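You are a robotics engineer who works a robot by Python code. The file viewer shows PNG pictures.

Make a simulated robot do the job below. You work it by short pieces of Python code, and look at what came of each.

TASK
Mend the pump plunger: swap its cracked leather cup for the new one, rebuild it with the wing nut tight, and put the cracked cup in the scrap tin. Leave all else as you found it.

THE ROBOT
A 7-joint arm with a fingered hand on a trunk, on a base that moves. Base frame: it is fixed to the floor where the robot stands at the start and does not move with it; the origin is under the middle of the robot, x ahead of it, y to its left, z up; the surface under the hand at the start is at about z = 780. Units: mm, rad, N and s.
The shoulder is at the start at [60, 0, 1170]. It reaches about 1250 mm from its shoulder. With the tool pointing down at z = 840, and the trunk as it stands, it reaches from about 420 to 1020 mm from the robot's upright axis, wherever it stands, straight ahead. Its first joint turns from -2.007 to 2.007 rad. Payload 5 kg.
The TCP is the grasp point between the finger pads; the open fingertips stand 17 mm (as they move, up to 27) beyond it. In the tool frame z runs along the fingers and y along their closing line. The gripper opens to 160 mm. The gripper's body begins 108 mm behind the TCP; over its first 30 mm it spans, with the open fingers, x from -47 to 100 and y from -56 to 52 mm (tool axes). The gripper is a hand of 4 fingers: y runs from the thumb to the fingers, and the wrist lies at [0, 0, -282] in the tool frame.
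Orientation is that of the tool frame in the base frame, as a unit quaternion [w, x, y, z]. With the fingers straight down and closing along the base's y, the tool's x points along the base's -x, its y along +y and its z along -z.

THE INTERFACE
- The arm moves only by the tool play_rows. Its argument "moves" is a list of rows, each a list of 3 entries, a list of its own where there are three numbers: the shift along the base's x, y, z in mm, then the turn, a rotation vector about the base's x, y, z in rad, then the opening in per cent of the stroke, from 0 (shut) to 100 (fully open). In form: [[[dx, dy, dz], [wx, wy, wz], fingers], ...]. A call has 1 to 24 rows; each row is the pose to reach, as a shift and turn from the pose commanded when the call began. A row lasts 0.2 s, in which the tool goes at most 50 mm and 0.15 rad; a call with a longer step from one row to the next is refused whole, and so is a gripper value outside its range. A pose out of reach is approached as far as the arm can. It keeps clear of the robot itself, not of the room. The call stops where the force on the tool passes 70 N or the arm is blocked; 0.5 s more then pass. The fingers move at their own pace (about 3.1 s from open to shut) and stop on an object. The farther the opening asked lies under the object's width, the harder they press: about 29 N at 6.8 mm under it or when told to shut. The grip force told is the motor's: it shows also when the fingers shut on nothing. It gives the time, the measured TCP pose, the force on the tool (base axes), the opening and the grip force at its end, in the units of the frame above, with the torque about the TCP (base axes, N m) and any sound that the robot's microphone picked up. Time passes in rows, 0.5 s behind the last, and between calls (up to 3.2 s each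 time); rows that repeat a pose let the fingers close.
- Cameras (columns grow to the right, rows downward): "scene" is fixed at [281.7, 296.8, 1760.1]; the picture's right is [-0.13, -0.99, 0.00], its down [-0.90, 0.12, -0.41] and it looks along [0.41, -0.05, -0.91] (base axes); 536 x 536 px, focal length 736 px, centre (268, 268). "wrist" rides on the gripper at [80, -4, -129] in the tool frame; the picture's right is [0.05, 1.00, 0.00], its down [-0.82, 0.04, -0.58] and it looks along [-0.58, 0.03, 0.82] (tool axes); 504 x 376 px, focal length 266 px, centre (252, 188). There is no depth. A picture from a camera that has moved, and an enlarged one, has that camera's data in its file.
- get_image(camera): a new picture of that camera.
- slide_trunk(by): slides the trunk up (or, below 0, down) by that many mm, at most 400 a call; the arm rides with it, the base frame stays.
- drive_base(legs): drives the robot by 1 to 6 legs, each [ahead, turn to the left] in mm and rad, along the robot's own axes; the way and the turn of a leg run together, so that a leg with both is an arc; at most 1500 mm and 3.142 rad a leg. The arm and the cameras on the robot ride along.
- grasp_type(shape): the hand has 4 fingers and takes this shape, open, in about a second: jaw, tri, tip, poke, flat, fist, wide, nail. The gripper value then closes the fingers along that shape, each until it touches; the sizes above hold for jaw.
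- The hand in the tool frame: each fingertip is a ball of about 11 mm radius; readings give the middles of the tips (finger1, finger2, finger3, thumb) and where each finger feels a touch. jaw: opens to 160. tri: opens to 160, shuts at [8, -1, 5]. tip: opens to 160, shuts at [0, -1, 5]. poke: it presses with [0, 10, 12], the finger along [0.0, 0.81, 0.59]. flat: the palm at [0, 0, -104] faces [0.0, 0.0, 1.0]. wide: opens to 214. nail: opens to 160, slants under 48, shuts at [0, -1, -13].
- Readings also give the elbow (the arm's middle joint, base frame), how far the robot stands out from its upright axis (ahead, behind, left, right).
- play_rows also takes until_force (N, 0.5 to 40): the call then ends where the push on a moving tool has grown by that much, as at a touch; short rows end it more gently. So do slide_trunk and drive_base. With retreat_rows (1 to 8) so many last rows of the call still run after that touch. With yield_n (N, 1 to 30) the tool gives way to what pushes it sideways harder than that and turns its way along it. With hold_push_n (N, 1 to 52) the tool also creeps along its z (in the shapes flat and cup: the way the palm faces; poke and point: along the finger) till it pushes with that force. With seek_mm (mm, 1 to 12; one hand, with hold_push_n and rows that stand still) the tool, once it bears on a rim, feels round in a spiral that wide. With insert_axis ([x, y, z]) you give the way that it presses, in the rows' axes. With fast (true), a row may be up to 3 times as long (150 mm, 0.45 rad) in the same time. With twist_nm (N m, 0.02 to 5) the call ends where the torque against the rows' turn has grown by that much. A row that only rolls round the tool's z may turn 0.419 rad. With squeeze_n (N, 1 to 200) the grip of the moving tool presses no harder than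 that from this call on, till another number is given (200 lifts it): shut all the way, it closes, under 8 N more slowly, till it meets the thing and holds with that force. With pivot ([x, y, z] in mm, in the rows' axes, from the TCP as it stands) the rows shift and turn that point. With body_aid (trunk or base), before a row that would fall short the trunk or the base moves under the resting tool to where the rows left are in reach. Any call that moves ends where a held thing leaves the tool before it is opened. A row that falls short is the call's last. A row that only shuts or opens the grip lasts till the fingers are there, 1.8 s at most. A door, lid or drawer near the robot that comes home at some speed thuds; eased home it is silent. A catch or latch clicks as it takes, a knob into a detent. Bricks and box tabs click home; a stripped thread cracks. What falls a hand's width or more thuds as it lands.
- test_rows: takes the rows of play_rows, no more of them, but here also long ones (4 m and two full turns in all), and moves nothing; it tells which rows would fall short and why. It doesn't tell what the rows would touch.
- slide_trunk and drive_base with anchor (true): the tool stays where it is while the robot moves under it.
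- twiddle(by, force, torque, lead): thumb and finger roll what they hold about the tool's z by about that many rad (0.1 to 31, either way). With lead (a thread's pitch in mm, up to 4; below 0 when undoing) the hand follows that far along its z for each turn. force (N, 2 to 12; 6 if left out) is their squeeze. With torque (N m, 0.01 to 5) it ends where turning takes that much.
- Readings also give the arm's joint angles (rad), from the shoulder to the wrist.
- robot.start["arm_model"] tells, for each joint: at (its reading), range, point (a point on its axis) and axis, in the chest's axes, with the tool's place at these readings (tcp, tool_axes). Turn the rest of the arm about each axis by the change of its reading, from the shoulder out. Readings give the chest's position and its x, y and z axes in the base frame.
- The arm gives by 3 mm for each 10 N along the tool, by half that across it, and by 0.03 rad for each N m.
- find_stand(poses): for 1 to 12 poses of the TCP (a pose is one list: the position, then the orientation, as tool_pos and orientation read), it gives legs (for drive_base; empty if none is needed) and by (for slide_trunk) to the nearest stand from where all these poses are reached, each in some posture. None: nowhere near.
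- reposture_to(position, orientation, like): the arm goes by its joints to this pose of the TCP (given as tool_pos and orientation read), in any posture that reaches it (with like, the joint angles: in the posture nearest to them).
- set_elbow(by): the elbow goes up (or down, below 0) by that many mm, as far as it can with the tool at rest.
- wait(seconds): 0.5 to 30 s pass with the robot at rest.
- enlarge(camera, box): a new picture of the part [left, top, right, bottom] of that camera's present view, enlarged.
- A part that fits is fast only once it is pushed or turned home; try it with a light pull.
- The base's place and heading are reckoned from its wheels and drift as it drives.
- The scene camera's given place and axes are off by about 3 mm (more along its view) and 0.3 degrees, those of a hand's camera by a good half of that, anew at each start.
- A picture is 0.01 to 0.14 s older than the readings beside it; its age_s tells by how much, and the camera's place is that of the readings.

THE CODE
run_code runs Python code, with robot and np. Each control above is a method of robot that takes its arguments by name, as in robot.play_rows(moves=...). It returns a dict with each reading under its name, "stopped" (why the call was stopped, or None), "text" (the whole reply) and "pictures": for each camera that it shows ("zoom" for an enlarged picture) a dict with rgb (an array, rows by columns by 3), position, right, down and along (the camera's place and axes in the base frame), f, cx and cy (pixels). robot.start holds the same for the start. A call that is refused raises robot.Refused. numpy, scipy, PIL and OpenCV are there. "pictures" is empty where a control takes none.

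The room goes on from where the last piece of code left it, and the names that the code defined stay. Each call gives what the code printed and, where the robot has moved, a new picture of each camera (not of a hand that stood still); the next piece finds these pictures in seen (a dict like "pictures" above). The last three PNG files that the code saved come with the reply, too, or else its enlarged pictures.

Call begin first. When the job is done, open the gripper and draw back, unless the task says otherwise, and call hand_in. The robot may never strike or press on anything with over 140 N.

Request:
begin()

```text
The code runs in /workdir/runs/start0.
clock: 0.0
tool_pos: [683.6, 268.2, 1129.4]
orientation: [0.001, 0.0, 1.0, 0.001]
force: [-0.3, -0.3, -0.4]
ft_torque: [0.01, 0.0, 0.05]
width: 159.8
grip_force: 0.2
shape: jaw
fingertips: [[29.8, 89.7, 7.1], [0.1, 89.5, 6.8], [-30.1, 89.8, 6.9], [0.1, -91.6, 4.3]]
joint angles: [-0.257, 0.459, 0.197, 1.639, -0.101, 1.052, -1.086]
elbow: [309.7, 72.4, 1594.9]
trunk travel left (down, up): [-525.0, 465.0]
robot x, y, heading: [-0.8, -1.5, -0.001]
stands out: [748.0, 310.0, 369.0, 350.0]
chest position: [-0.2, -1.1, 1172.9]
chest axes: [[1.0, 0.0, -0.0001], [0.0, 1.0, -0.0002], [0.0001, 0.0002, 1.0]]
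at 0 s; pictures: scene, wrist
```

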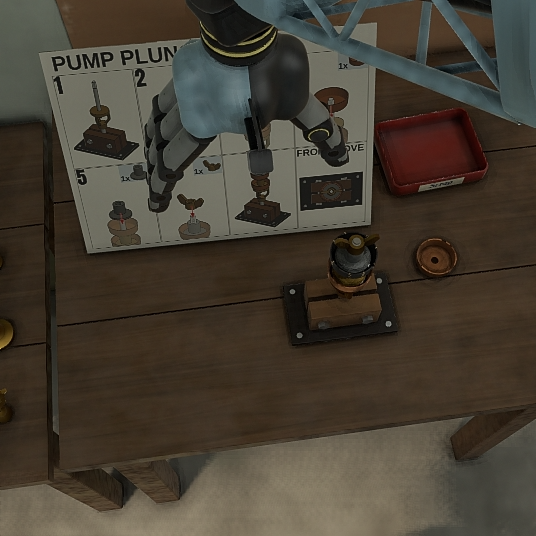

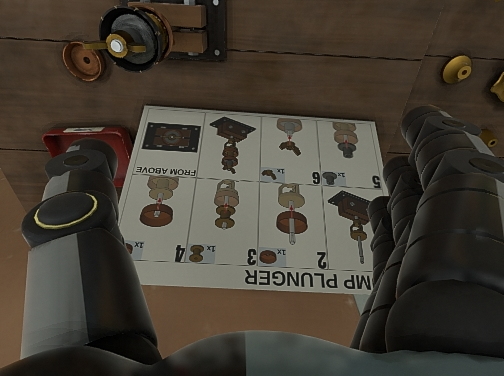

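```python
import numpy as np, cv2
from PIL import Image
print(robot.start.keys())
print(robot.start['arm_model'])
def save(p,name,rot=0,s=1):
    im=Image.fromarray(np.asarray(p['rgb']).astype(np.uint8))
    if rot: im=im.rotate(rot,expand=True)
    if s!=1: im=im.resize((int(im.width*s),int(im.height*s)),Image.LANCZOS)
    im.save(name)
r=robot.enlarge(camera='wrist',box=[115,95,395,300]);print(r['text']);save(r['pictures']['zoom'],'a.png',180)
r=robot.enlarge(camera='scene',box=[280,210,470,360]);save(r['pictures']['zoom'],'b.png')
r=robot.enlarge(camera='scene',box=[35,20,385,260]);save(r['pictures']['zoom'],'c.png')
print({k:v for k,v in r['pictures']['zoom'].items() if k!='rgb'}, r['pictures']['zoom']['rgb'].shape)
```

```text
dict_keys(['stopped', 'text', 'clock', 'tool_pos', 'orientation', 'force', 'ft_torque', 'width', 'grip_force', 'shape', 'fingertips', 'joint angles', 'elbow', 'trunk travel left (down, up)', 'robot x, y, heading', 'stands out', 'chest position', 'chest axes', 'pictures', 'arm_model'])
{'at': [-0.25744, 0.45937, 0.1974, 1.63939, -0.10071, 1.05261, -1.08612], 'range': [[-1.95477, 1.95477], [-0.31416, 2.70526], [-2.56563, 2.56563], [0.03491, 2.56563], [-2.86234, 2.86234], [-2.00713, 2.00713], [-3.00197, 3.00197]], 'point': [[59.9, -0.2, -102.9], [59.9, -0.2, -2.9], [124.1, 16.7, 131.3], [308.5, 74.0, 425.8], [442.7, 139.7, 390.1], [683.6, 266.5, 235.0], [683.6, 266.5, 165.0]], 'axis': [[0.0001, 0.0002, -1.0], [-0.2546, 0.967, 0.0001], [0.4287, 0.1127, 0.8964], [-0.4196, 0.9035, 0.087], [0.7688, 0.4047, -0.4951], [-0.466, 0.8848, -0.0003], [0.0003, -0.0002, -1.0]], 'slides': [False, False, False, False, False, False, False], 'tcp': [683.7, 266.5, -46.7], 'tool_axes': [[-1.0, 0.0, -0.0003], [0.0, 1.0, -0.0002], [0.0003, -0.0002, -1.0]]}
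1.80 times; it has an f, cx and cy of its own
{'position': array([ 281.7,  296.8, 1760.1]), 'right': array([-0.1317, -0.9913,  0.    ]), 'down': array([-0.9044,  0.1202, -0.4094]), 'along': array([ 0.4058, -0.0539, -0.9124]), 'f': 1127.6, 'cx': 356.8, 'cy': 410.4, 'age_s': 0.043} (536, 536, 3)
at 0 s; pictures: a.png, b.png, c.png
```

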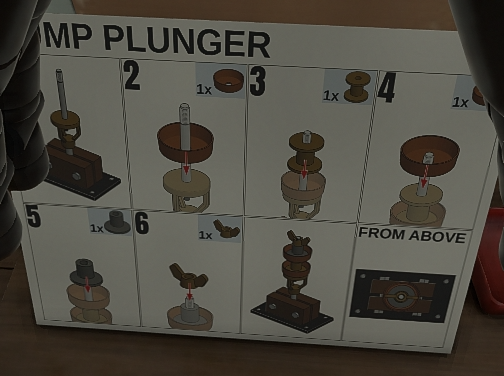

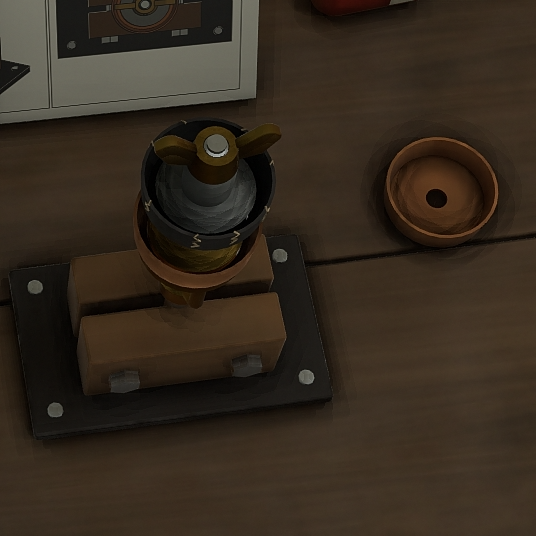

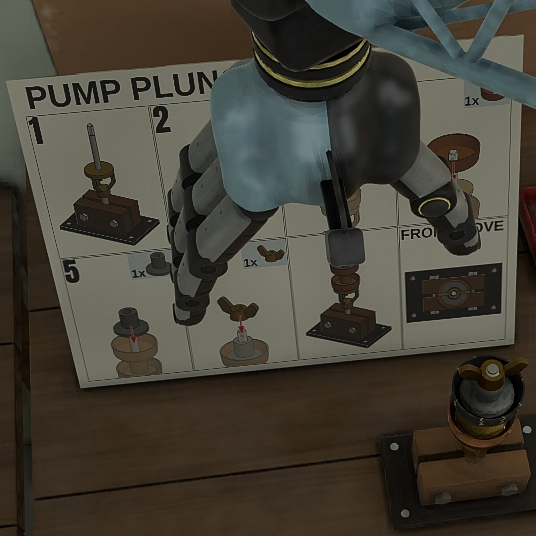

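```python
r=robot.enlarge(camera='scene',box=[308,222,398,312]);save(r['pictures']['zoom'],'a.png',0,1.6)
r=robot.enlarge(camera='wrist',box=[55,0,235,100]);save(r['pictures']['zoom'],'b.png',180,2)
r=robot.enlarge(camera='wrist',box=[120,160,260,270]);save(r['pictures']['zoom'],'c.png',180,2)
for k,p in robot.start['pictures'].items(): print(k,{k:v for k,v in p.items() if k!='rgb'})
```

```text
scene {'position': array([ 281.7,  296.8, 1760.1]), 'right': array([-0.1317, -0.9913,  0.    ]), 'down': array([-0.9044,  0.1202, -0.4094]), 'along': array([ 0.4058, -0.0539, -0.9124]), 'f': 736.3, 'cx': 268.0, 'cy': 268.0, 'age_s': 0.043}
wrist {'position': array([ 601.9,  262.3, 1257.6]), 'right': array([-0.0539,  0.9986, -0.    ]), 'down': array([0.8154, 0.044 , 0.5772]), 'along': array([ 0.5763,  0.0311, -0.8166]), 'f': 266.5, 'cx': 252.0, 'cy': 188.0, 'age_s': 0.031}
at 0 s; pictures: a.png, b.png, c.png
```

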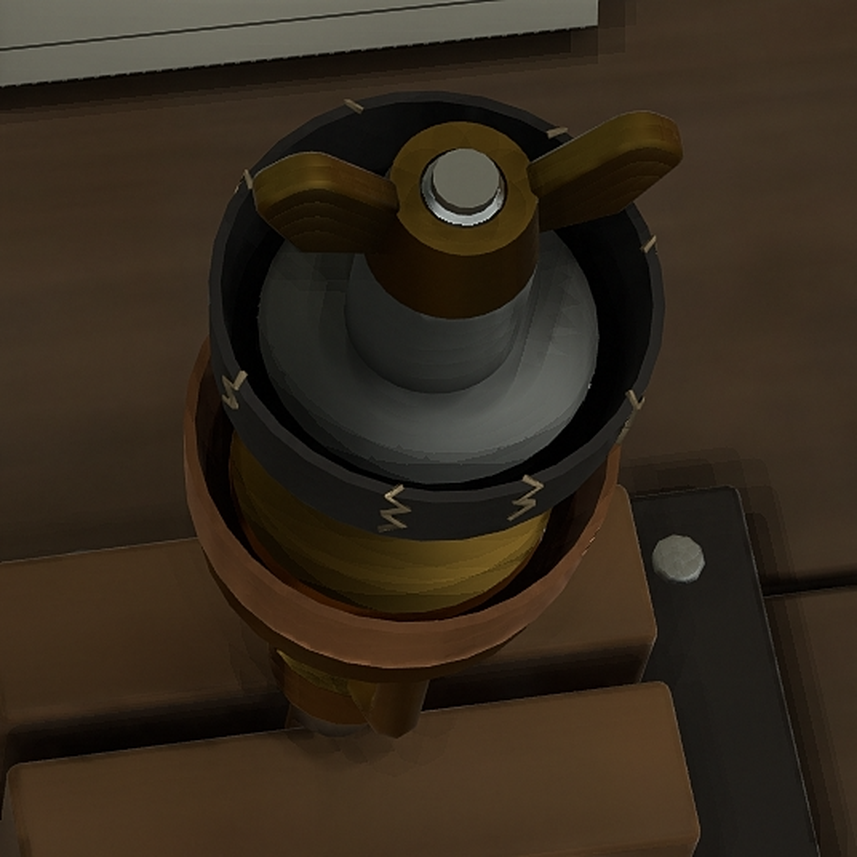

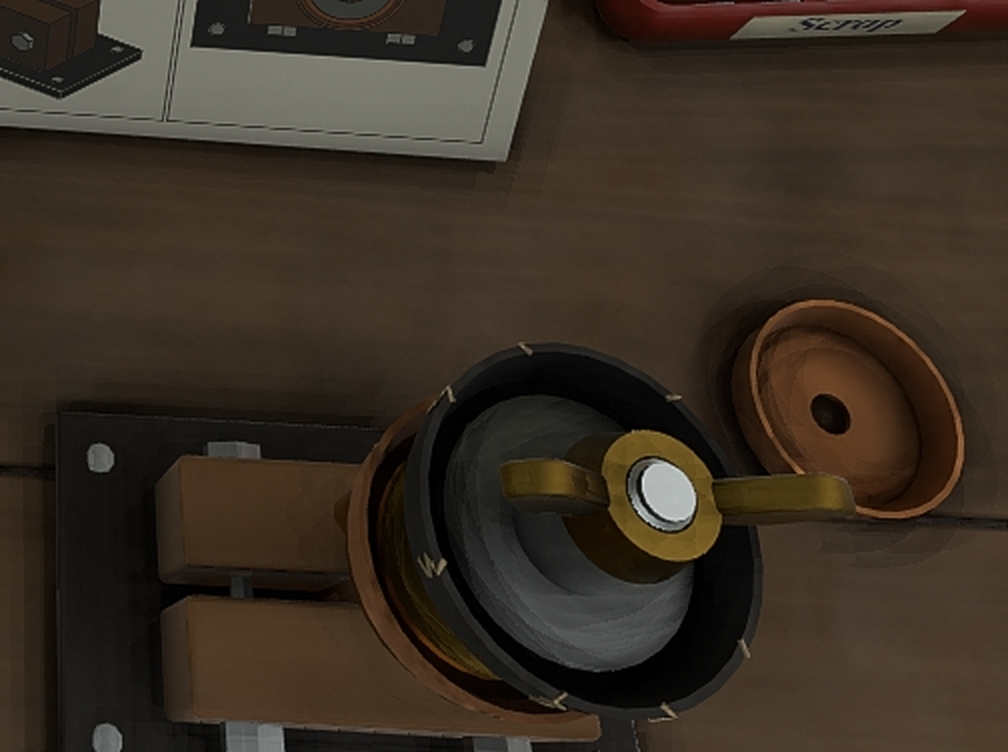

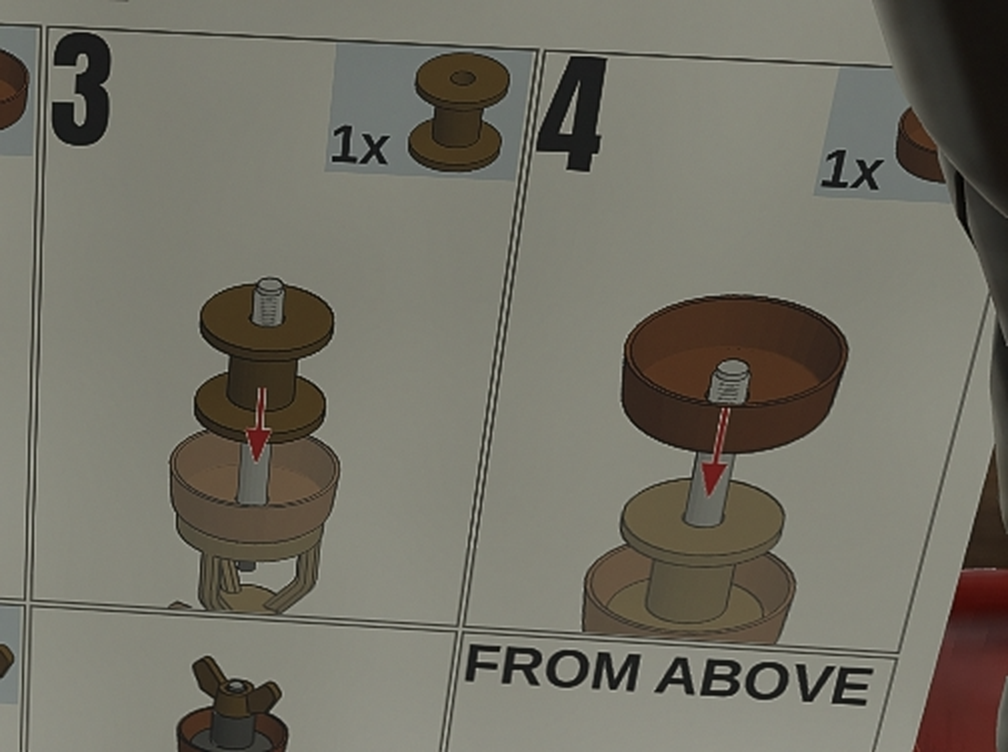

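```python
from scipy.spatial.transform import Rotation as R
P={}
def zoom(cam,box,name,s=1.6):
    r=robot.enlarge(camera=cam,box=[int(b) for b in box]);p=dict(r['pictures']['zoom'])
    return keep(p,name,s)
def keep(p,name,s=1.0):
    p=dict(p)
    im=Image.fromarray(np.asarray(p['rgb']).astype(np.uint8))
    if s!=1:
        im=im.resize((int(round(im.width*s)),int(round(im.height*s))),Image.LANCZOS)
        p['f']*=s;p['cx']*=s;p['cy']*=s
    a=np.asarray(im).astype(float)/255
    p['rgb']=np.asarray(im)
    Image.fromarray((np.clip(a**0.75,0,1)*255).astype(np.uint8)).save(name+'.png')
    P[name]=p;return p
def ray(p,u,v):
    d=np.array(p['along'])+np.array(p['right'])*(u-p['cx'])/p['f']+np.array(p['down'])*(v-p['cy'])/p['f']
    return np.array(p['position'],float),d/np.linalg.norm(d)
def atz(p,u,v,z):
    o,d=ray(p,u,v);return o+d*(z-o[2])/d[2]
def proj(p,X):
    d=np.array(X,float)-p['position'];z=d@p['along']
    return np.stack([p['cx']+p['f']*(d@p['right'])/z,p['cy']+p['f']*(d@p['down'])/z],-1)
def tri(*obs):
    A=np.zeros((3,3));b=np.zeros(3);rs=[ray(*o) for o in obs]
    for o,d in rs:
        M=np.eye(3)-np.outer(d,d);A+=M;b+=M@o
    X=np.linalg.solve(A,b)
    return X.round(1),[round(float(np.linalg.norm(np.cross(X-o,d))),1) for o,d in rs]
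zoom('scene',[280,200,470,390],'s0')
zoom('wrist',[50,0,250,150],'w0',2)
S0=robot.start['pictures']['scene'];W0=robot.start['pictures']['wrist']
print(tri((S0,356.8,240.9),(W0,117,45.5)))
print(tri((S0,435,259),(W0,87,60)))
for uv in [(60,470),(536,405),(55,200),(87,252),(372,223),(393,195),(487,177),(464,110),(377,122)]: print(uv,atz(S0,*uv,780).round())
```

```text
(array([641.2, 146.1, 996.6]), [0.7, 0.7])
(array([698.3,  -4.6, 780.1]), [1.6, 1.6])
(60, 470) [468. 545. 780.]
(536, 405) [470. -92. 780.]
(55, 200) [873. 545. 780.]
(87, 252) [778. 500. 780.]
(372, 223) [770.  75. 780.]
(393, 195) [814.  34. 780.]
(487, 177) [ 826. -117.  780.]
(464, 110) [ 953. -112.  780.]
(377, 122) [949.  32. 780.]
at 0 s; pictures: s0.png, w0.png
```

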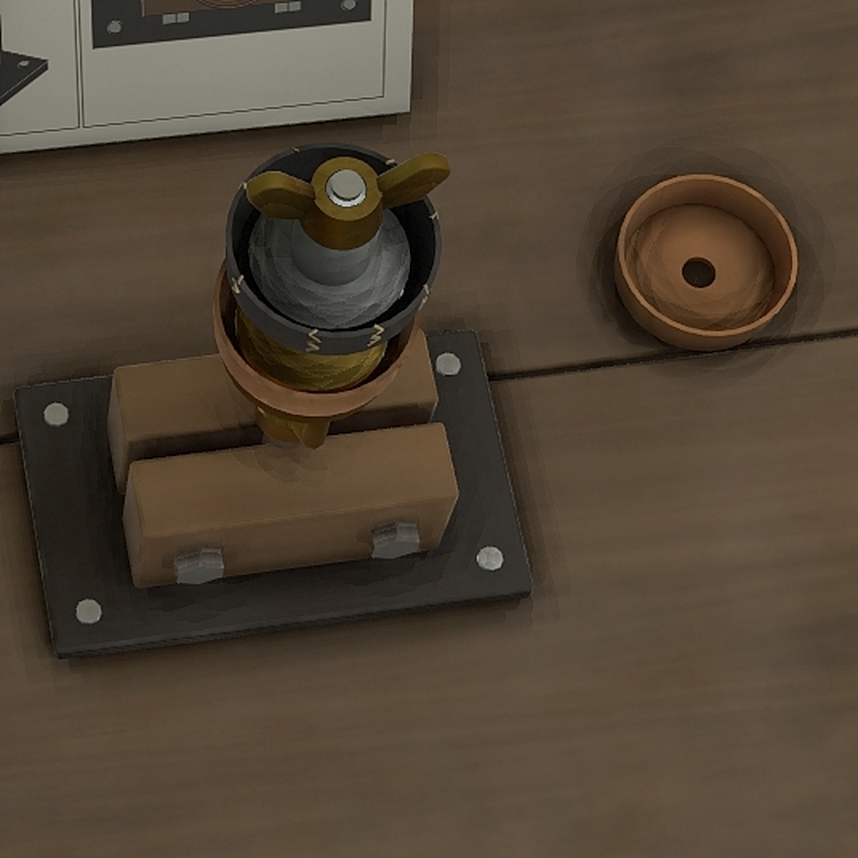

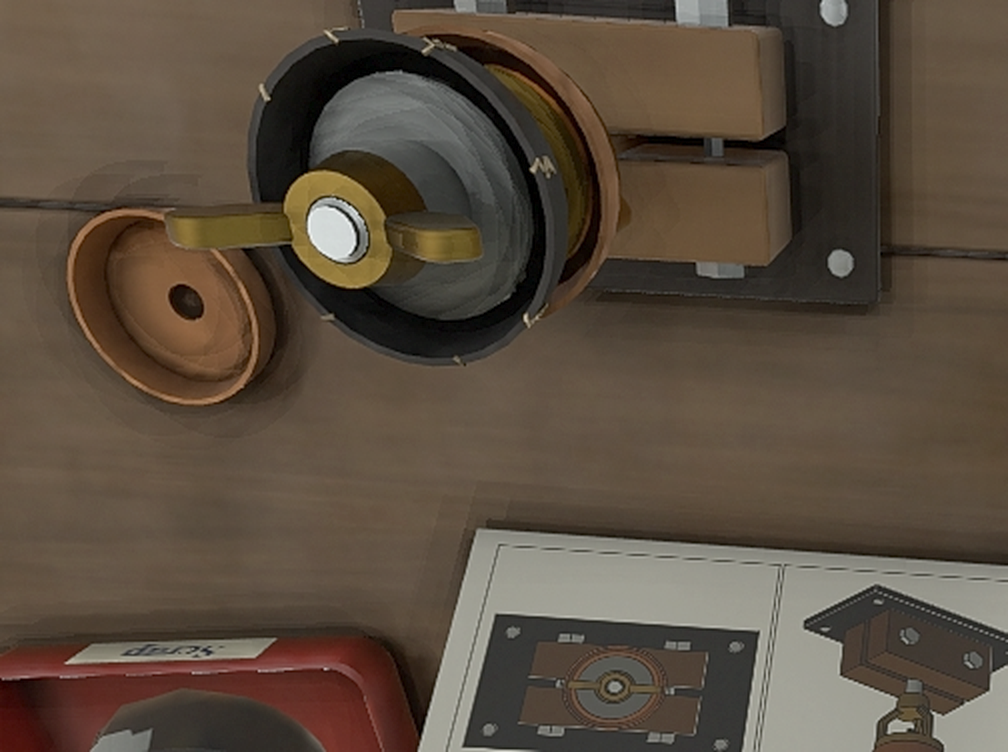

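```python
s,w=P['s0'],P['w0']
print('rod',tri((s,346,185),(w,333,233)))
print('newcup hole',tri((s,698,272),(w,186,301)))
print('wingR',tri((s,444,160),(w,170,227)))
print('wingL',tri((s,251,185),(w,478,243)))
for a,b in [((239,278),(536,163)),((316,331),(428,48)),((379,325),(330,38)),((433,215),(264,93)),((392,162),(328,317)),((296,150),(457,360)),((245,185),(530,320))]:
    print(tri((s,*a),(w,*b)))
print('screws',tri((s,56,413),(w,841,263)),tri((s,89,611),(w,833,10)))
print('block',tri((s,117,369),(w,770,264)))
for uv in [(619,256),(797,258),(703,175),(712,336)]: print(atz(s,*uv,798).round(1))
```

```text
rod (array([641.6, 145.7, 996.8]), [0.0, 0.0])
newcup hole (array([697.7,  -4.8, 779.3]), [0.4, 0.4])
wingR (array([ 641.3,  121.5, 1004.5]), [0.4, 0.4])
wingL (array([ 641.4,  171.6, 1002.5]), [1.0, 1.0])
(array([632.3, 173. , 967. ]), [0.5, 0.5])
(array([615.3, 155.4, 965.2]), [0.6, 0.6])
(array([614.6, 138.7, 966.1]), [0.3, 0.3])
(array([625.4, 131.6, 996.1]), [7.6, 7.6])
(array([662.3, 125.8, 963.3]), [0.3, 0.3])
(array([668.9, 150.8, 964.2]), [0.2, 0.2])
(array([660.8, 166.2, 962.8]), [0.5, 0.5])
screws (array([673.5, 210.1, 786.7]), [0.6, 0.6]) (array([607.6, 209.2, 784.7]), [0.4, 0.4])
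block (array([668.8, 193.6, 827.5]), [1.0, 1.0])
[698.9  24.4 798. ]
[690.8 -31.8 798. ]
[723.7  -8.7 798. ]
[667.7   1.2 798. ]
at 0 s; pictures: none, as the robot has not moved
```

```python
np.set_printoptions(suppress=True,precision=2,linewidth=150)
ST=dict(robot.start); OP=100.0
def upd(r,quiet=False):
    global ST
    if 'tool_pos' in r: ST=r
    if not quiet: brief(r)
    return r
def brief(r):
    Rm=rot(r); zt=Rm[:,2]
    print('t',r.get('clock'),'pos',np.array(r['tool_pos']),'yaw %.3f'%yaw(r),'z',np.round(zt,3).tolist(),'F',r['force'],'T',r['ft_torque'],'w',r['width'],'g',r['grip_force'],'j7',r['joint angles'][6],'STOP:'+str(r['stopped']) if r['stopped'] else '')
    for k in r:
        if k not in robot.start and k not in('pictures',): print('   ',k,r[k])
def rot(r=None):
    q=(r or ST)['orientation'];return R.from_quat([q[1],q[2],q[3],q[0]]).as_matrix()
R0=np.diag([-1.,1,-1])
def yaw(r=None):
    y=rot(r)[:,1];return float(np.arctan2(-y[0],y[1]))
def Rz(a): return R.from_rotvec([0,0,a]).as_matrix()
def Ry(a): return R.from_rotvec([0,a,0]).as_matrix()
def Rx(a): return R.from_rotvec([a,0,0]).as_matrix()
def pos(): return np.array(ST['tool_pos'],float)
def mk(d,w,op,step=35,astep=0.12,hold=0):
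    d=np.array(d,float);w=np.array(w,float)
    n=max(1,int(np.ceil(max(np.linalg.norm(d)/step,np.linalg.norm(w)/astep))))
    rows=[[(d*i/n).tolist(),(w*i/n).tolist(),float(op)] for i in range(1,n+1)]
    return rows+[rows[-1]]*hold
def rel(d=(0,0,0),w=(0,0,0),op=None,step=35,astep=0.12,hold=0,quiet=False,**kw):
    global OP
    if op is not None: OP=op
    rows=mk(d,w,OP,step,astep,hold); assert len(rows)<=24,len(rows)
    return upd(robot.play_rows(moves=rows,**kw),quiet)
def delta(p,Rt):
    return np.array(p,float)-pos(),(R.from_matrix(Rt@rot().T).as_rotvec() if Rt is not None else np.zeros(3))
def go(p,Rt=None,**kw):
    d,w=delta(p,Rt);return rel(d,w,**kw)
def test(p,Rt):
    d,w=delta(p,Rt);print(robot.test_rows(moves=mk(d,w,OP))['text'])
r=upd(robot.grasp_type(shape='tip'));print(r['text'])
test([540,146,1000],Ry(-0.7)@R0)
print(tri((S0,376,22),(W0,124,282)))
```

```text
t 0.9 pos [ 683.7  266.  1130. ] yaw 0.000 z [0.002, 0.002, -1.0] F [0.0, 0.3, 0.4] T [-0.02, -0.01, 0.02] w 159.8 g 0.0 j7 -1.086 
clock: 0.9
tool_pos: [683.7, 266.0, 1130.0]
orientation: [0.001, 0.0, 1.0, 0.001]
force: [0.0, 0.3, 0.4]
ft_torque: [-0.02, -0.01, 0.02]
width: 159.8
grip_force: 0.0
shape: tip
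fingertips: [[30.1, 122.0, -11.5], [0.1, 89.5, 6.8], [-29.7, 121.8, -12.4], [-0.4, -92.9, 3.8]]
joint angles: [-0.258, 0.459, 0.197, 1.637, -0.099, 1.056, -1.086]
elbow: [305.2, 72.2, 1596.4]
trunk travel left (down, up): [-525.0, 465.0]
robot x, y, heading: [-0.8, -1.5, -0.001]
stands out: [748.0, 310.0, 404.0, 350.0]
chest position: [-0.2, -1.1, 1172.9]
chest axes: [[1.0, 0.0, -0.0001], [0.0, 1.0, -0.0002], [0.0001, 0.0002, 1.0]]
would fall short: row 7 (row 7: joint 4 at its end (1 is at the shoulder); short by 15.0 mm and 0.052 rad; the last pose is in reach with the trunk moved by -100.0 mm; with body_aid the robot looks for a place from which the rows are in reach)
fingertips at the last pose, as now bent (base frame): [[510.0, 269.0, 988.0], [545.0, 237.0, 992.0], [556.0, 269.0, 1026.0], [543.0, 54.0, 995.0]]
(array([969.8,  69.9, 996.1]), [12.6, 12.6])
at 1 s; pictures: scene, wrist
```

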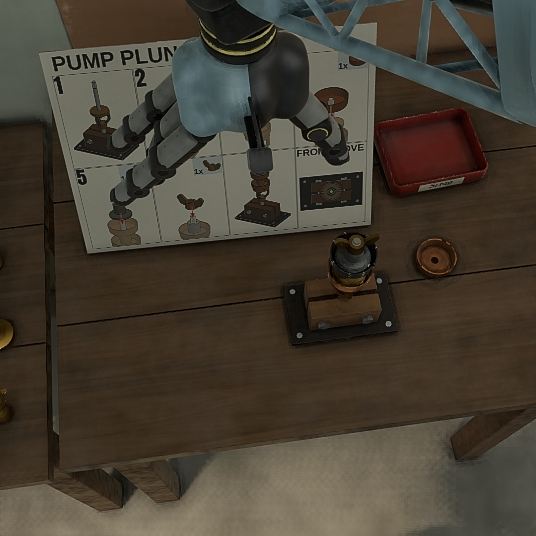

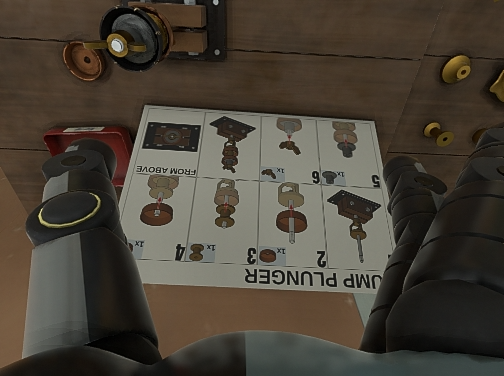

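```python
r=robot.enlarge(camera='wrist',box=[250,105,395,215]);save(r['pictures']['zoom'],'a.png',180,2)
r=robot.enlarge(camera='wrist',box=[130,95,275,205]);save(r['pictures']['zoom'],'b.png',180,2)
r=robot.enlarge(camera='wrist',box=[250,170,395,280]);save(r['pictures']['zoom'],'c.png',180,2)
Rs=Rx(-0.75)@Rz(-np.pi/2)@R0;print(Rs)
test([641,240,980],Rs)
```

```text
[[-0.    1.    0.  ]
 [ 0.73  0.   -0.68]
 [-0.68 -0.   -0.73]]
every row is in reach
fingertips at the last pose, as now bent (base frame): [[763.0, 271.0, 966.0], [731.0, 236.0, 973.0], [763.0, 227.0, 1007.0], [548.0, 238.0, 975.0]]
at 1 s; pictures: scene, wrist, a.png, b.png, c.png
```

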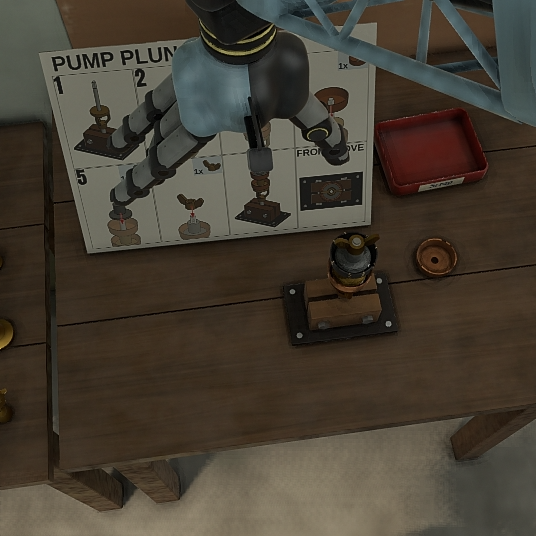

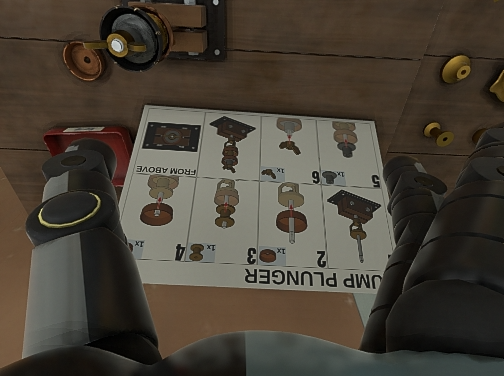

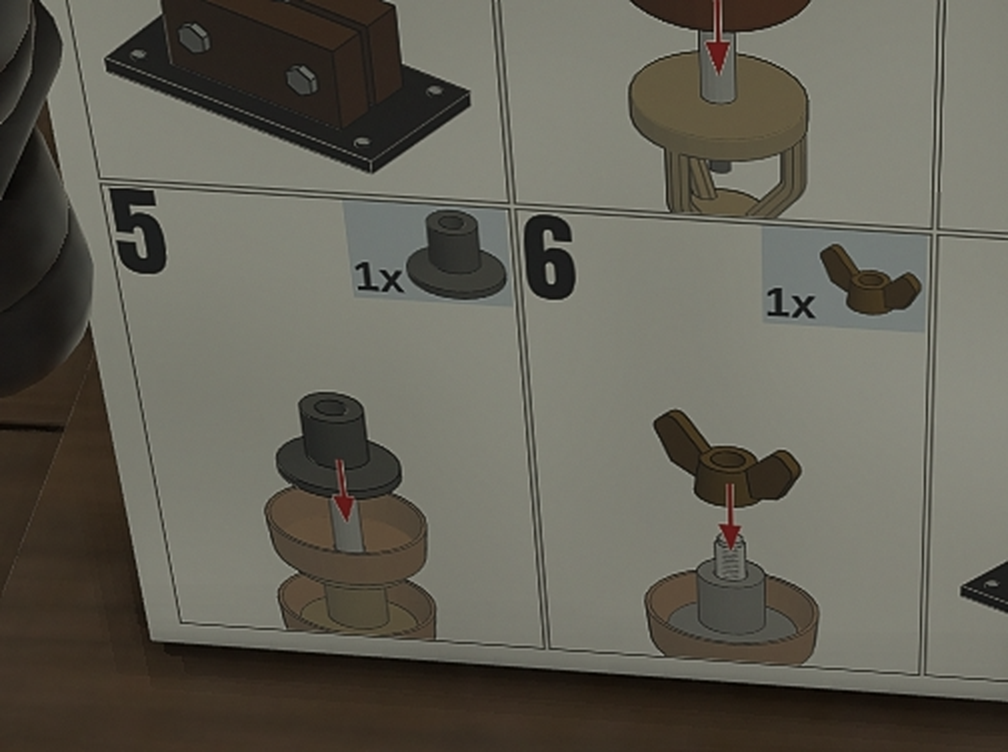

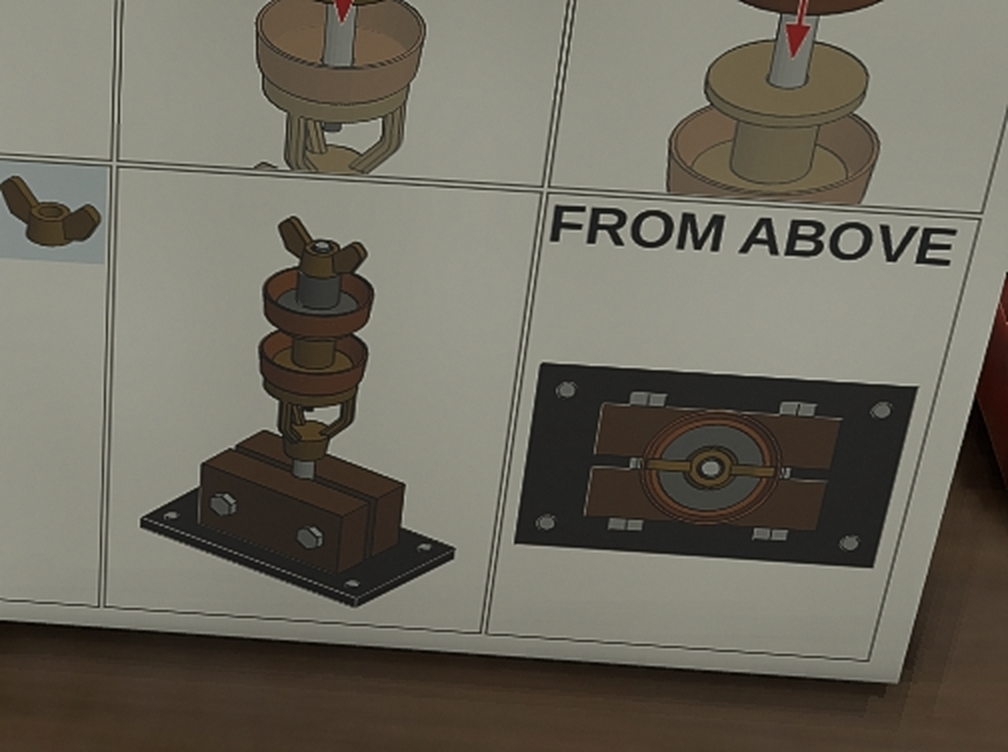

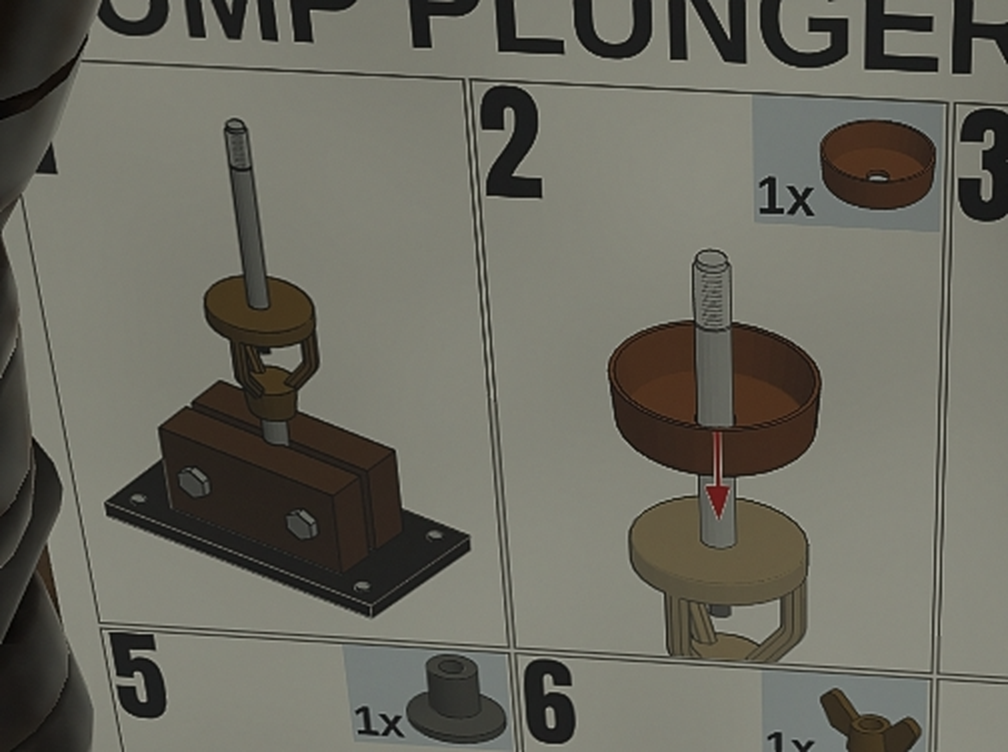

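```python
go([641,270,1110],Rs,hold=1)
r=go([641,240,985],Rs,hold=2)
p=r['pictures']['wrist'];c=proj(p,[641.6,145.7,940]);print(c)
zoom('wrist',[c[0]-120,c[1]-90,c[0]+120,c[1]+90],'w1',2)
```

```text
t 5.0 pos [ 639.6  272.1 1106.6] yaw -1.572 z [-0.003, -0.682, -0.732] F [0.0, -0.7, -0.2] T [-0.03, 0.01, 0.01] w 159.8 g 0.1 j7 0.759 
    joints allow a turn about the tool's z of [3.316, -4.189]
t 6.3 pos [641.6 240.  984.9] yaw -1.574 z [-0.004, -0.683, -0.73] F [-0.2, -0.5, 0.8] T [0.01, 0.03, 0.0] w 159.8 g 0.0 j7 0.833 
    mean force [0.18, 0.19, -1.24]
    joints allow a turn about the tool's z of [3.316, -4.189]
Traceback (most recent call last):
  File "code7", line 3, in <module>
    p=r['pictures']['wrist'];c=proj(p,[641.6,145.7,940]);print(c)
      ~~~~~~~~~~~~~^^^^^^^^^
KeyError: 'wrist'
at 6 s; pictures: scene, wrist
```

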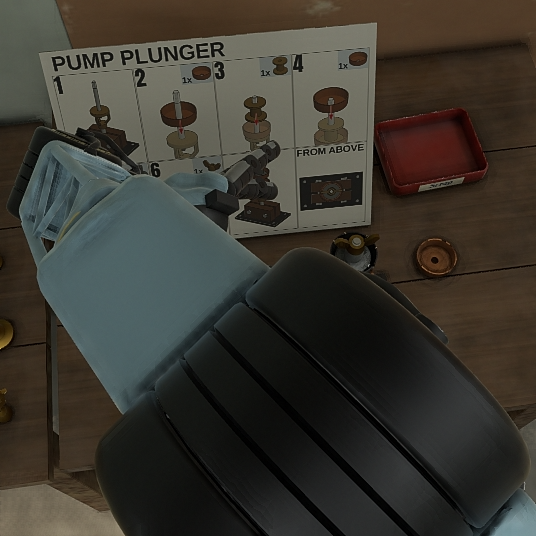

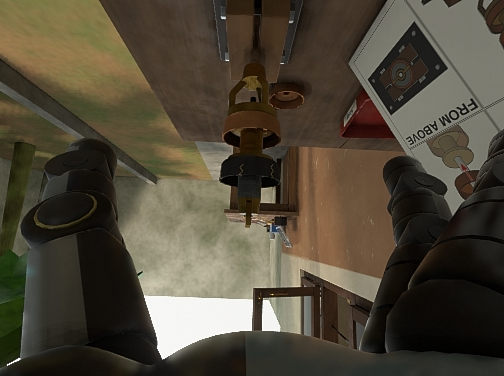

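```python
def flip(p):
    p=dict(p);h,w=p['rgb'].shape[:2]
    p['rgb']=np.ascontiguousarray(p['rgb'][::-1,::-1]);p['right']=-np.array(p['right']);p['down']=-np.array(p['down']);p['cx']=w-p['cx'];p['cy']=h-p['cy'];return p
def img(cam): return robot.get_image(camera=cam)['pictures'][cam]
def wz(X,name,half=60,s=2):
    p=img('wrist');c=proj(p,X);h=half*376/504
    c=np.clip(c,[half,h],[504-half,376-h])
    box=[int(round(b)) for b in [c[0]-half,c[1]-h,c[0]+half,c[1]+h]]
    return keep(flip(robot.enlarge(camera='wrist',box=box)['pictures']['zoom']),name,s)
def sz(X,name,half=45,s=1.6):
    c=proj(S0,X);c=np.clip(c,half,536-half)
    return zoom('scene',[round(c[0]-half),round(c[1]-half),round(c[0]+half),round(c[1]+half)],name,s)
wz([641.6,145.7,970],'w1',62);wz([641.6,145.7,920],'w2',125)
print({k:v for k,v in P['w1'].items() if k!='rgb'})
```

```text
{'position': array([ 637.6,  387.4, 1024.9]), 'right': array([-1.  , -0.04,  0.04]), 'down': array([-0.04,  0.2 , -0.98]), 'along': array([ 0.03, -0.98, -0.2 ]), 'f': 2166.6, 'cx': 479.6, 'cy': 327.2, 'age_s': 0.039}
at 6 s; pictures: w1.png, w2.png
```

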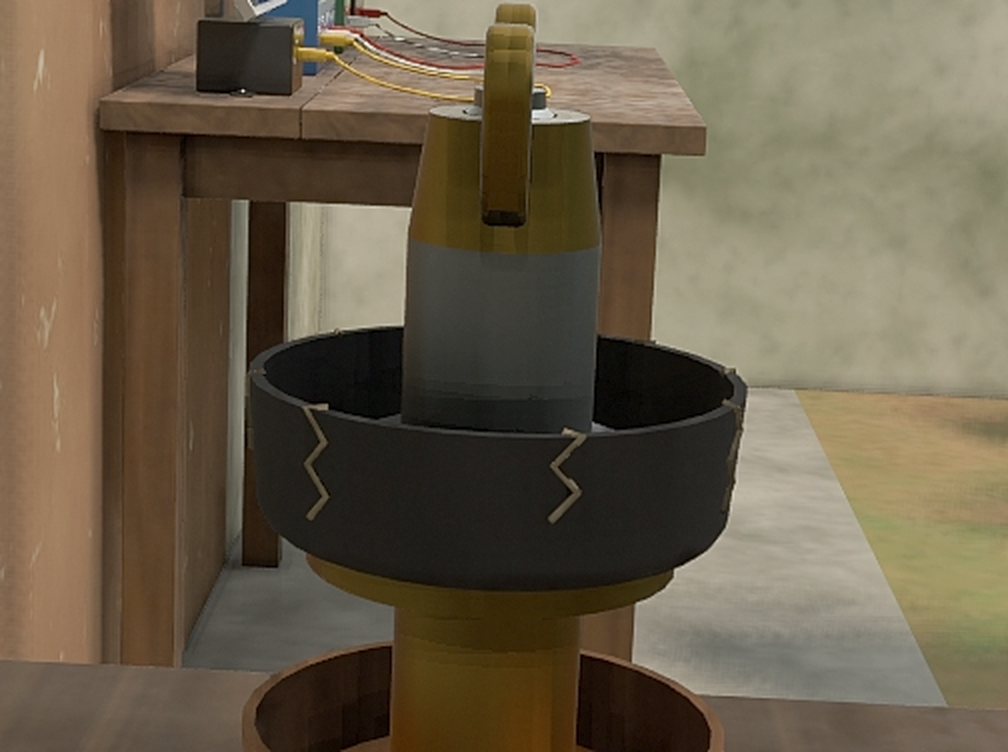

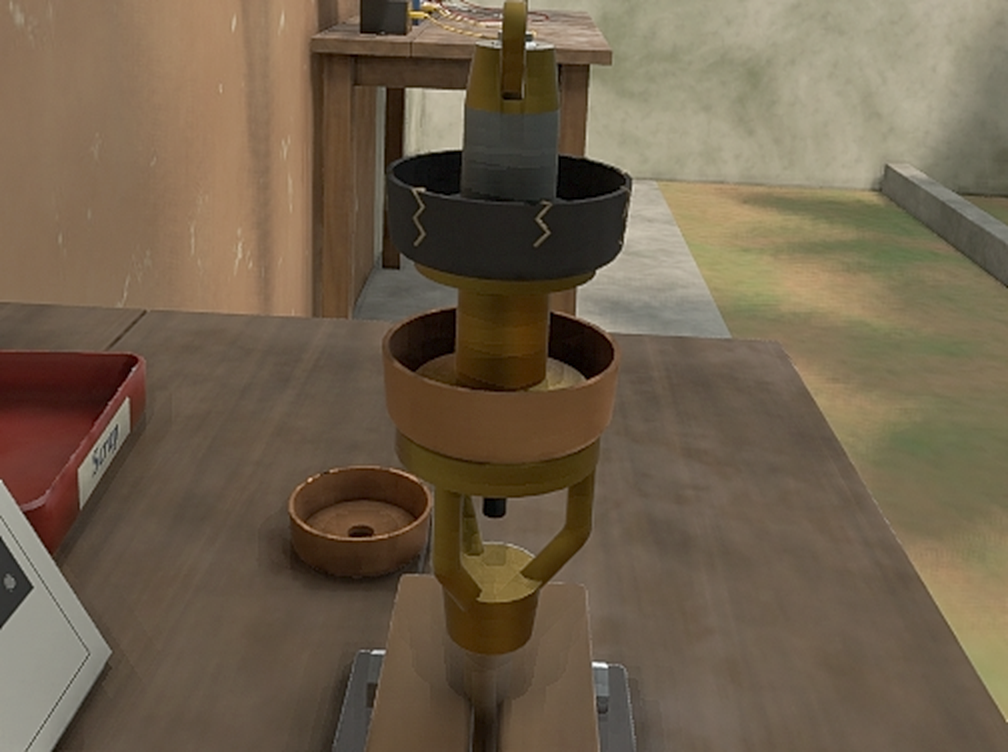

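```python
def aty(p,u,v,y):
    o,d=ray(p,u,v);return o+d*(y-o[1])/d[1]
def atx(p,u,v,x):
    o,d=ray(p,u,v);return o+d*(x-o[0])/d[0]
w1=P['w1']
for n,uv in dict(rodL=(475,90),rodR=(547,91),hubtopL=(430,113),hubtopR=(592,118),hubbotL=(409,236),hubbotR=(601,243),rimL=(249,370),rimR=(748,385),cupbotL=(260,510),cupbotR=(728,525),spL=(307,560),spR=(673,575)).items(): print(n,aty(w1,*uv,145.7))
print('cup front top',aty(w1,495,434,145.7+28.5),'bot',aty(w1,490,590,145.7+26.5))
print('hub bottom front',aty(w1,505,254,145.7+11))
print('wing',aty(w1,510,24,145.7+22),aty(w1,485,60,145.7+26),aty(w1,535,60,145.7+26))
print(tri((s,346,185),(w,333,233),(w1,511,88)))
w2=P['w2']
print(tri((s,698,272),(w,186,301),(w2,361,530)))
for uv in [(289,497),(433,497),(361,539),(361,577)]:print(aty(w2,*uv,-4.8 if uv[0]!=361 else 23))
```

```text
rodL [ 645.97  145.7  1002.32]
rodR [ 637.95  145.7  1002.55]
hubtopL [650.9  145.7  999.55]
hubtopR [632.81 145.7  999.75]
hubbotL [652.82 145.7  985.55]
hubbotR [631.12 145.7  985.7 ]
rimL [670.72 145.7  969.18]
rimR [613.59 145.7  970.06]
cupbotL [669.15 145.7  952.54]
cupbotR [614.85 145.7  953.38]
spL [663.54 145.7  946.74]
spR [620.85 145.7  947.03]
cup front top [641.65 174.2  970.25] bot [641.55 172.2  953.  ]
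hub bottom front [641.69 156.7  985.83]
wing [ 641.94  167.7  1011.15] [ 644.19  171.7  1007.76] [ 639.24  171.7  1007.96]
(array([ 640.7,  147.2, 1002.1]), [1.6, 0.7, 1.5])
(array([696.7,  -2.4, 785.9]), [1.6, 1.5, 2.2])
[728.09  -4.8  798.54]
[670.11  -4.8  801.92]
[694.46  23.   798.91]
[694.27  23.   783.04]
at 6 s; pictures: none, as the robot has not moved
```

```python
def RY(a): return Rz(a)@R0
go([641,240,1070],RY(-np.pi/2),op=60)
go([641.5,146,1050],RY(-np.pi/2),op=35,hold=5)
r=go([641.5,146,1050],RY(-np.pi/2),hold=2);print(r['text'])
wz([641.6,145.7,1000],'a1',45)
```

```text
t 8.2 pos [ 643.9  239.1 1072.1] yaw -1.571 z [0.006, -0.003, -1.0] F [-1.0, -0.6, -0.3] T [0.0, 0.01, 0.01] w 94.9 g 0.0 j7 0.368 
    joints allow a turn about the tool's z of [3.491, -4.363]
t 10.3 pos [ 637.6  144.9 1046.9] yaw -1.574 z [-0.001, 0.004, -1.0] F [0.0, -0.1, 0.4] T [-0.03, -0.03, -0.03] w 55.1 g 0.1 j7 0.202 
    mean force [-0.17, -0.08, -0.26]
    joints allow a turn about the tool's z of [3.665, -4.189]
t 11.1 pos [ 642.3  146.1 1051.3] yaw -1.574 z [-0.001, 0.004, -1.0] F [0.6, 0.3, 0.2] T [0.01, 0.0, 0.01] w 55.2 g 0.1 j7 0.202 
    mean force [-0.3, -0.18, 0.04]
    joints allow a turn about the tool's z of [3.665, -4.189]
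clock: 11.1
tool_pos: [642.3, 146.1, 1051.3]
orientation: [-0.002, 0.708, 0.706, 0.001]
force: [0.6, 0.3, 0.2]
mean force: [-0.3, -0.18, 0.04]
ft_torque: [0.01, 0.0, 0.01]
width: 55.2
grip_force: 0.1
shape: tip
fingertips: [[29.8, 125.1, -15.5], [-0.1, 38.4, 6.2], [-29.9, 125.5, -15.4], [0.7, -40.5, 3.5]]
joint angles: [-0.297, 0.401, -0.07, 1.923, 0.049, 0.819, 0.202]
elbow: [283.3, 65.0, 1612.4]
joints allow a turn about the tool's z of: [3.665, -4.189]
trunk travel left (down, up): [-525.0, 465.0]
robot x, y, heading: [-0.8, -1.5, -0.001]
stands out: [782.0, 310.0, 350.0, 350.0]
chest position: [-0.2, -1.1, 1172.9]
chest axes: [[1.0, 0.0, -0.0001], [0.0, 1.0, -0.0001], [0.0001, 0.0001, 1.0]]
at 11 s; pictures: scene, wrist, a1.png
```

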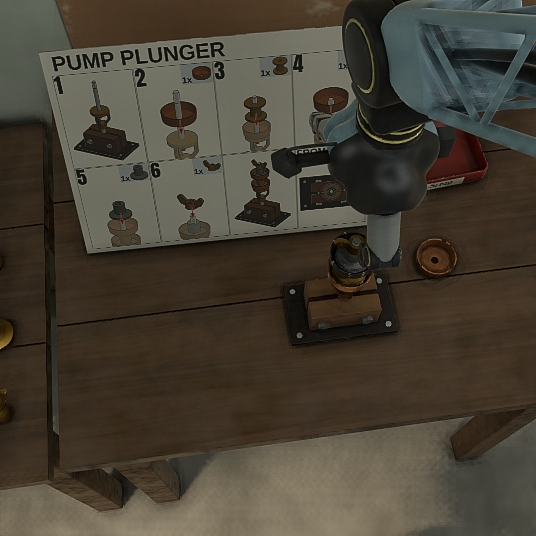

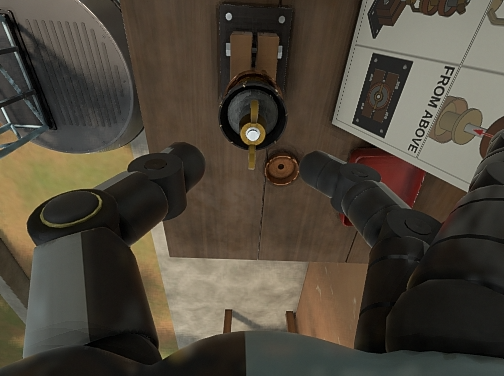

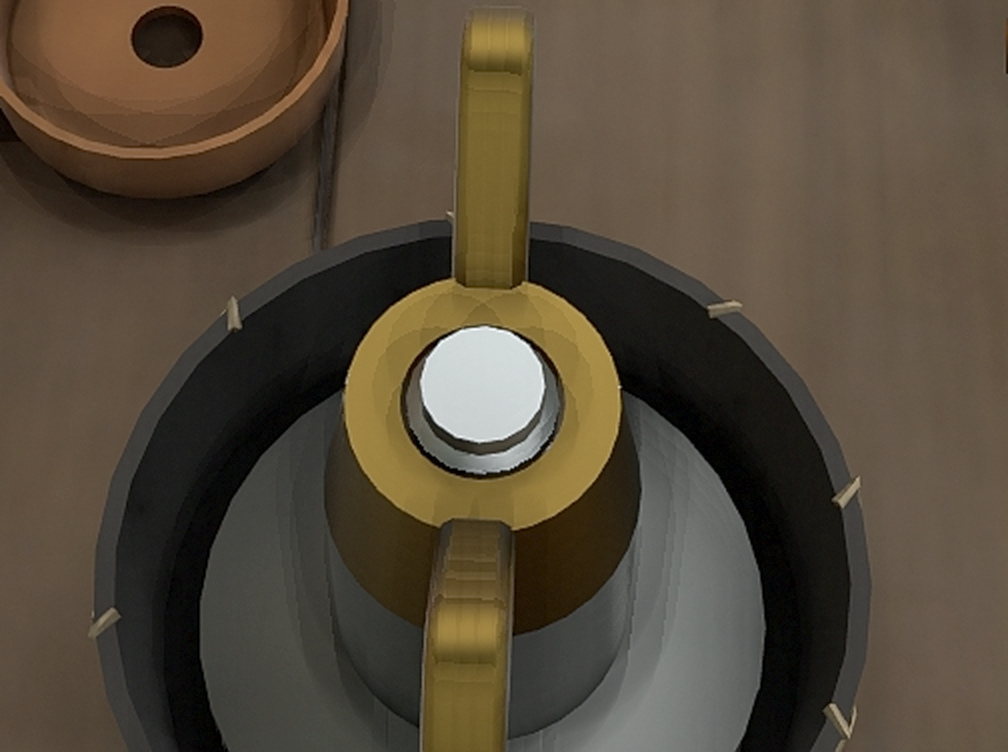

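```python
def roll(a,dz=0,hold=2,astep=0.3,**kw):
    if abs(dz)>0: astep=min(astep,0.14)
    return rel((0,0,dz),(0,0,a),astep=astep,hold=hold,**kw)
roll(np.pi/2);wz([641.6,145.7,1000],'a2',45)
roll(np.pi/2);wz([641.6,145.7,1000],'a3',45)
```

```text
t 12.8 pos [ 643.1  147.4 1051.2] yaw 0.010 z [-0.004, -0.002, -1.0] F [0.5, -1.2, 0.6] T [-0.07, -0.01, -0.01] w 55.2 g 0.1 j7 -1.199 
    mean force [-0.41, -0.26, 0.24]
    joints allow a turn about the tool's z of [5.236, -2.618]
t 14.8 pos [ 643.3  147.6 1051.5] yaw 1.571 z [0.003, -0.003, -1.0] F [0.2, -0.6, -1.1] T [0.01, 0.02, -0.04] w 55.2 g 0.0 j7 -2.583 
    mean force [0.24, 0.12, 0.29]
    joints allow a turn about the tool's z of [6.283, -1.047]
at 15 s; pictures: scene, wrist, a2.png, a3.png
```

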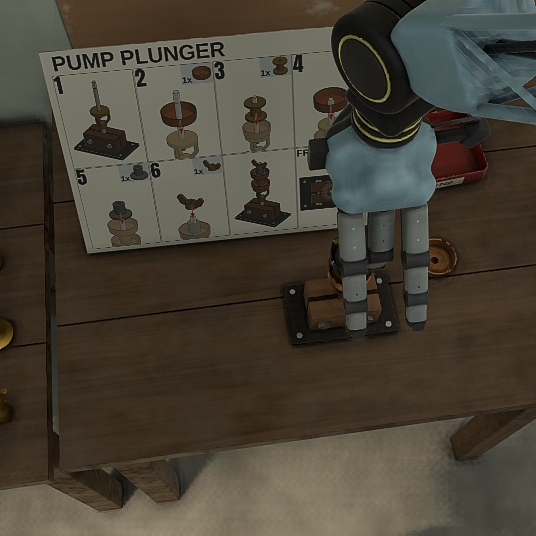

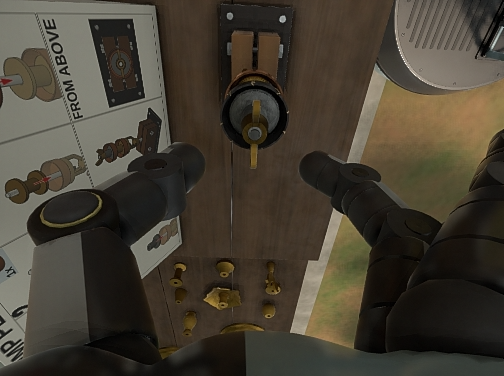

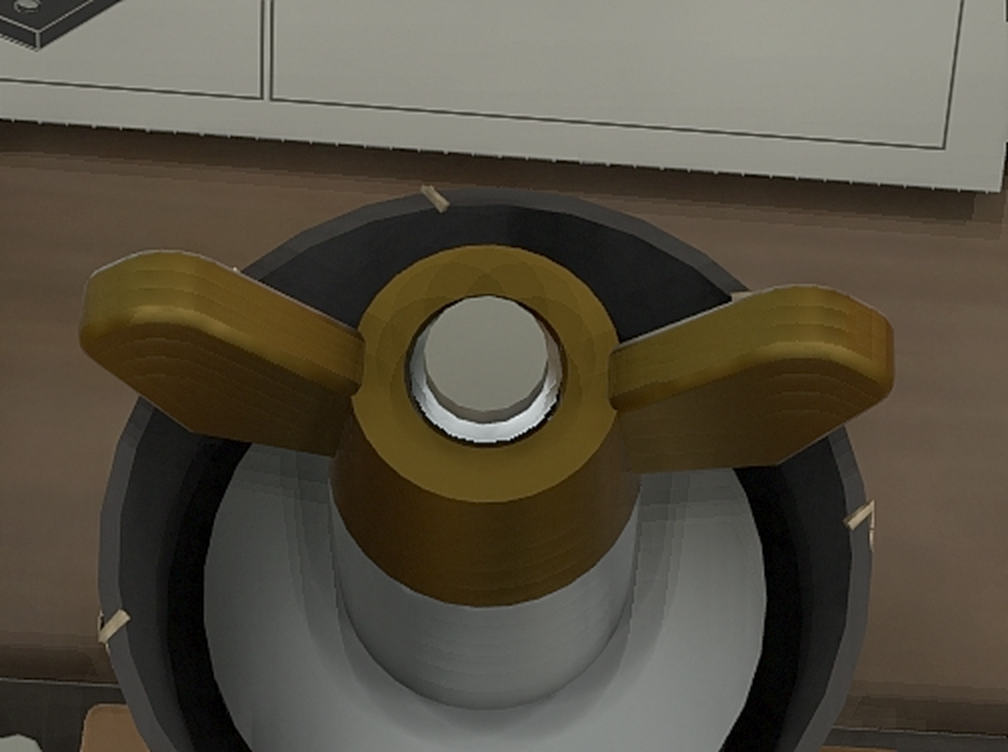

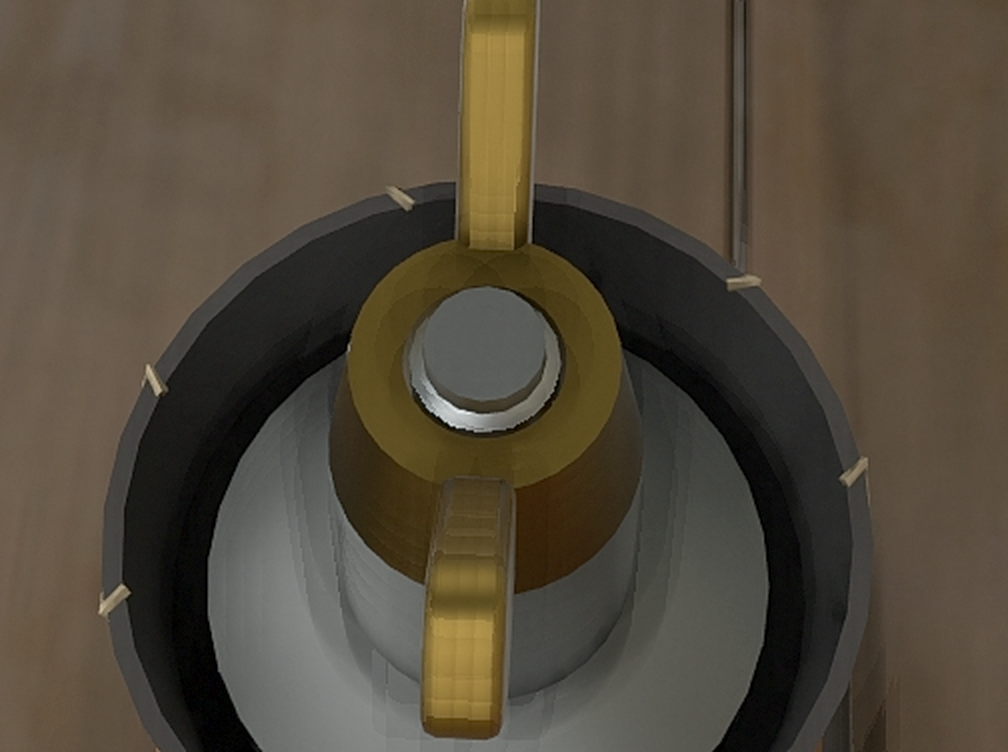

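```python
a1,a2,a3=P['a1'],P['a2'],P['a3']
print(tri((a1,483,384),(a2,486,353),(a3,485,345)))
print(tri((a1,483,384),(a3,485,345)))
print(tri((a1,483,384),(a2,486,353),(a3,485,345),(w1,511,88)))
for z in (997,1000,1002): print(z,atz(a1,483,384,z),atz(a2,486,353,z),atz(a3,485,345,z))
print('wing',atz(a1,498,30,1010),atz(a1,468,628,1010),atz(a3,463,630,1010),atz(a2,150,280,1010),atz(a2,820,315,1010))
print('cup hole',tri((a1,167,37),(w,186,301),(w2,361,530)),atz(a1,167,37,783))
```

```text
(array([ 641.6,  147.1, 1002.2]), [1.1, 0.4, 1.3])
(array([ 641.4,  147.3, 1001.9]), [1.2, 1.2])
(array([ 641.6,  147.1, 1002.6]), [1.1, 0.3, 1.4, 0.4])
997 [642.68 145.19 997.  ] [644.19 146.94 997.  ] [640.1  149.36 997.  ]
1000 [ 642.61  146.51 1000.  ] [ 642.87  146.86 1000.  ] [ 640.19  148.03 1000.  ]
1002 [ 642.56  147.38 1002.  ] [ 641.99  146.81 1002.  ] [ 640.26  147.15 1002.  ]
wing [ 642.67  125.91 1010.  ] [ 642.47  166.12 1010.  ] [ 640.25  125.72 1010.  ] [ 642.02  167.79 1010.  ] [ 642.3   126.14 1010.  ]
cup hole (array([697.3,   0.3, 788.6]), [1.0, 1.8, 0.8]) [699.03  -3.34 783.  ]
at 15 s; pictures: none, as the robot has not moved
```

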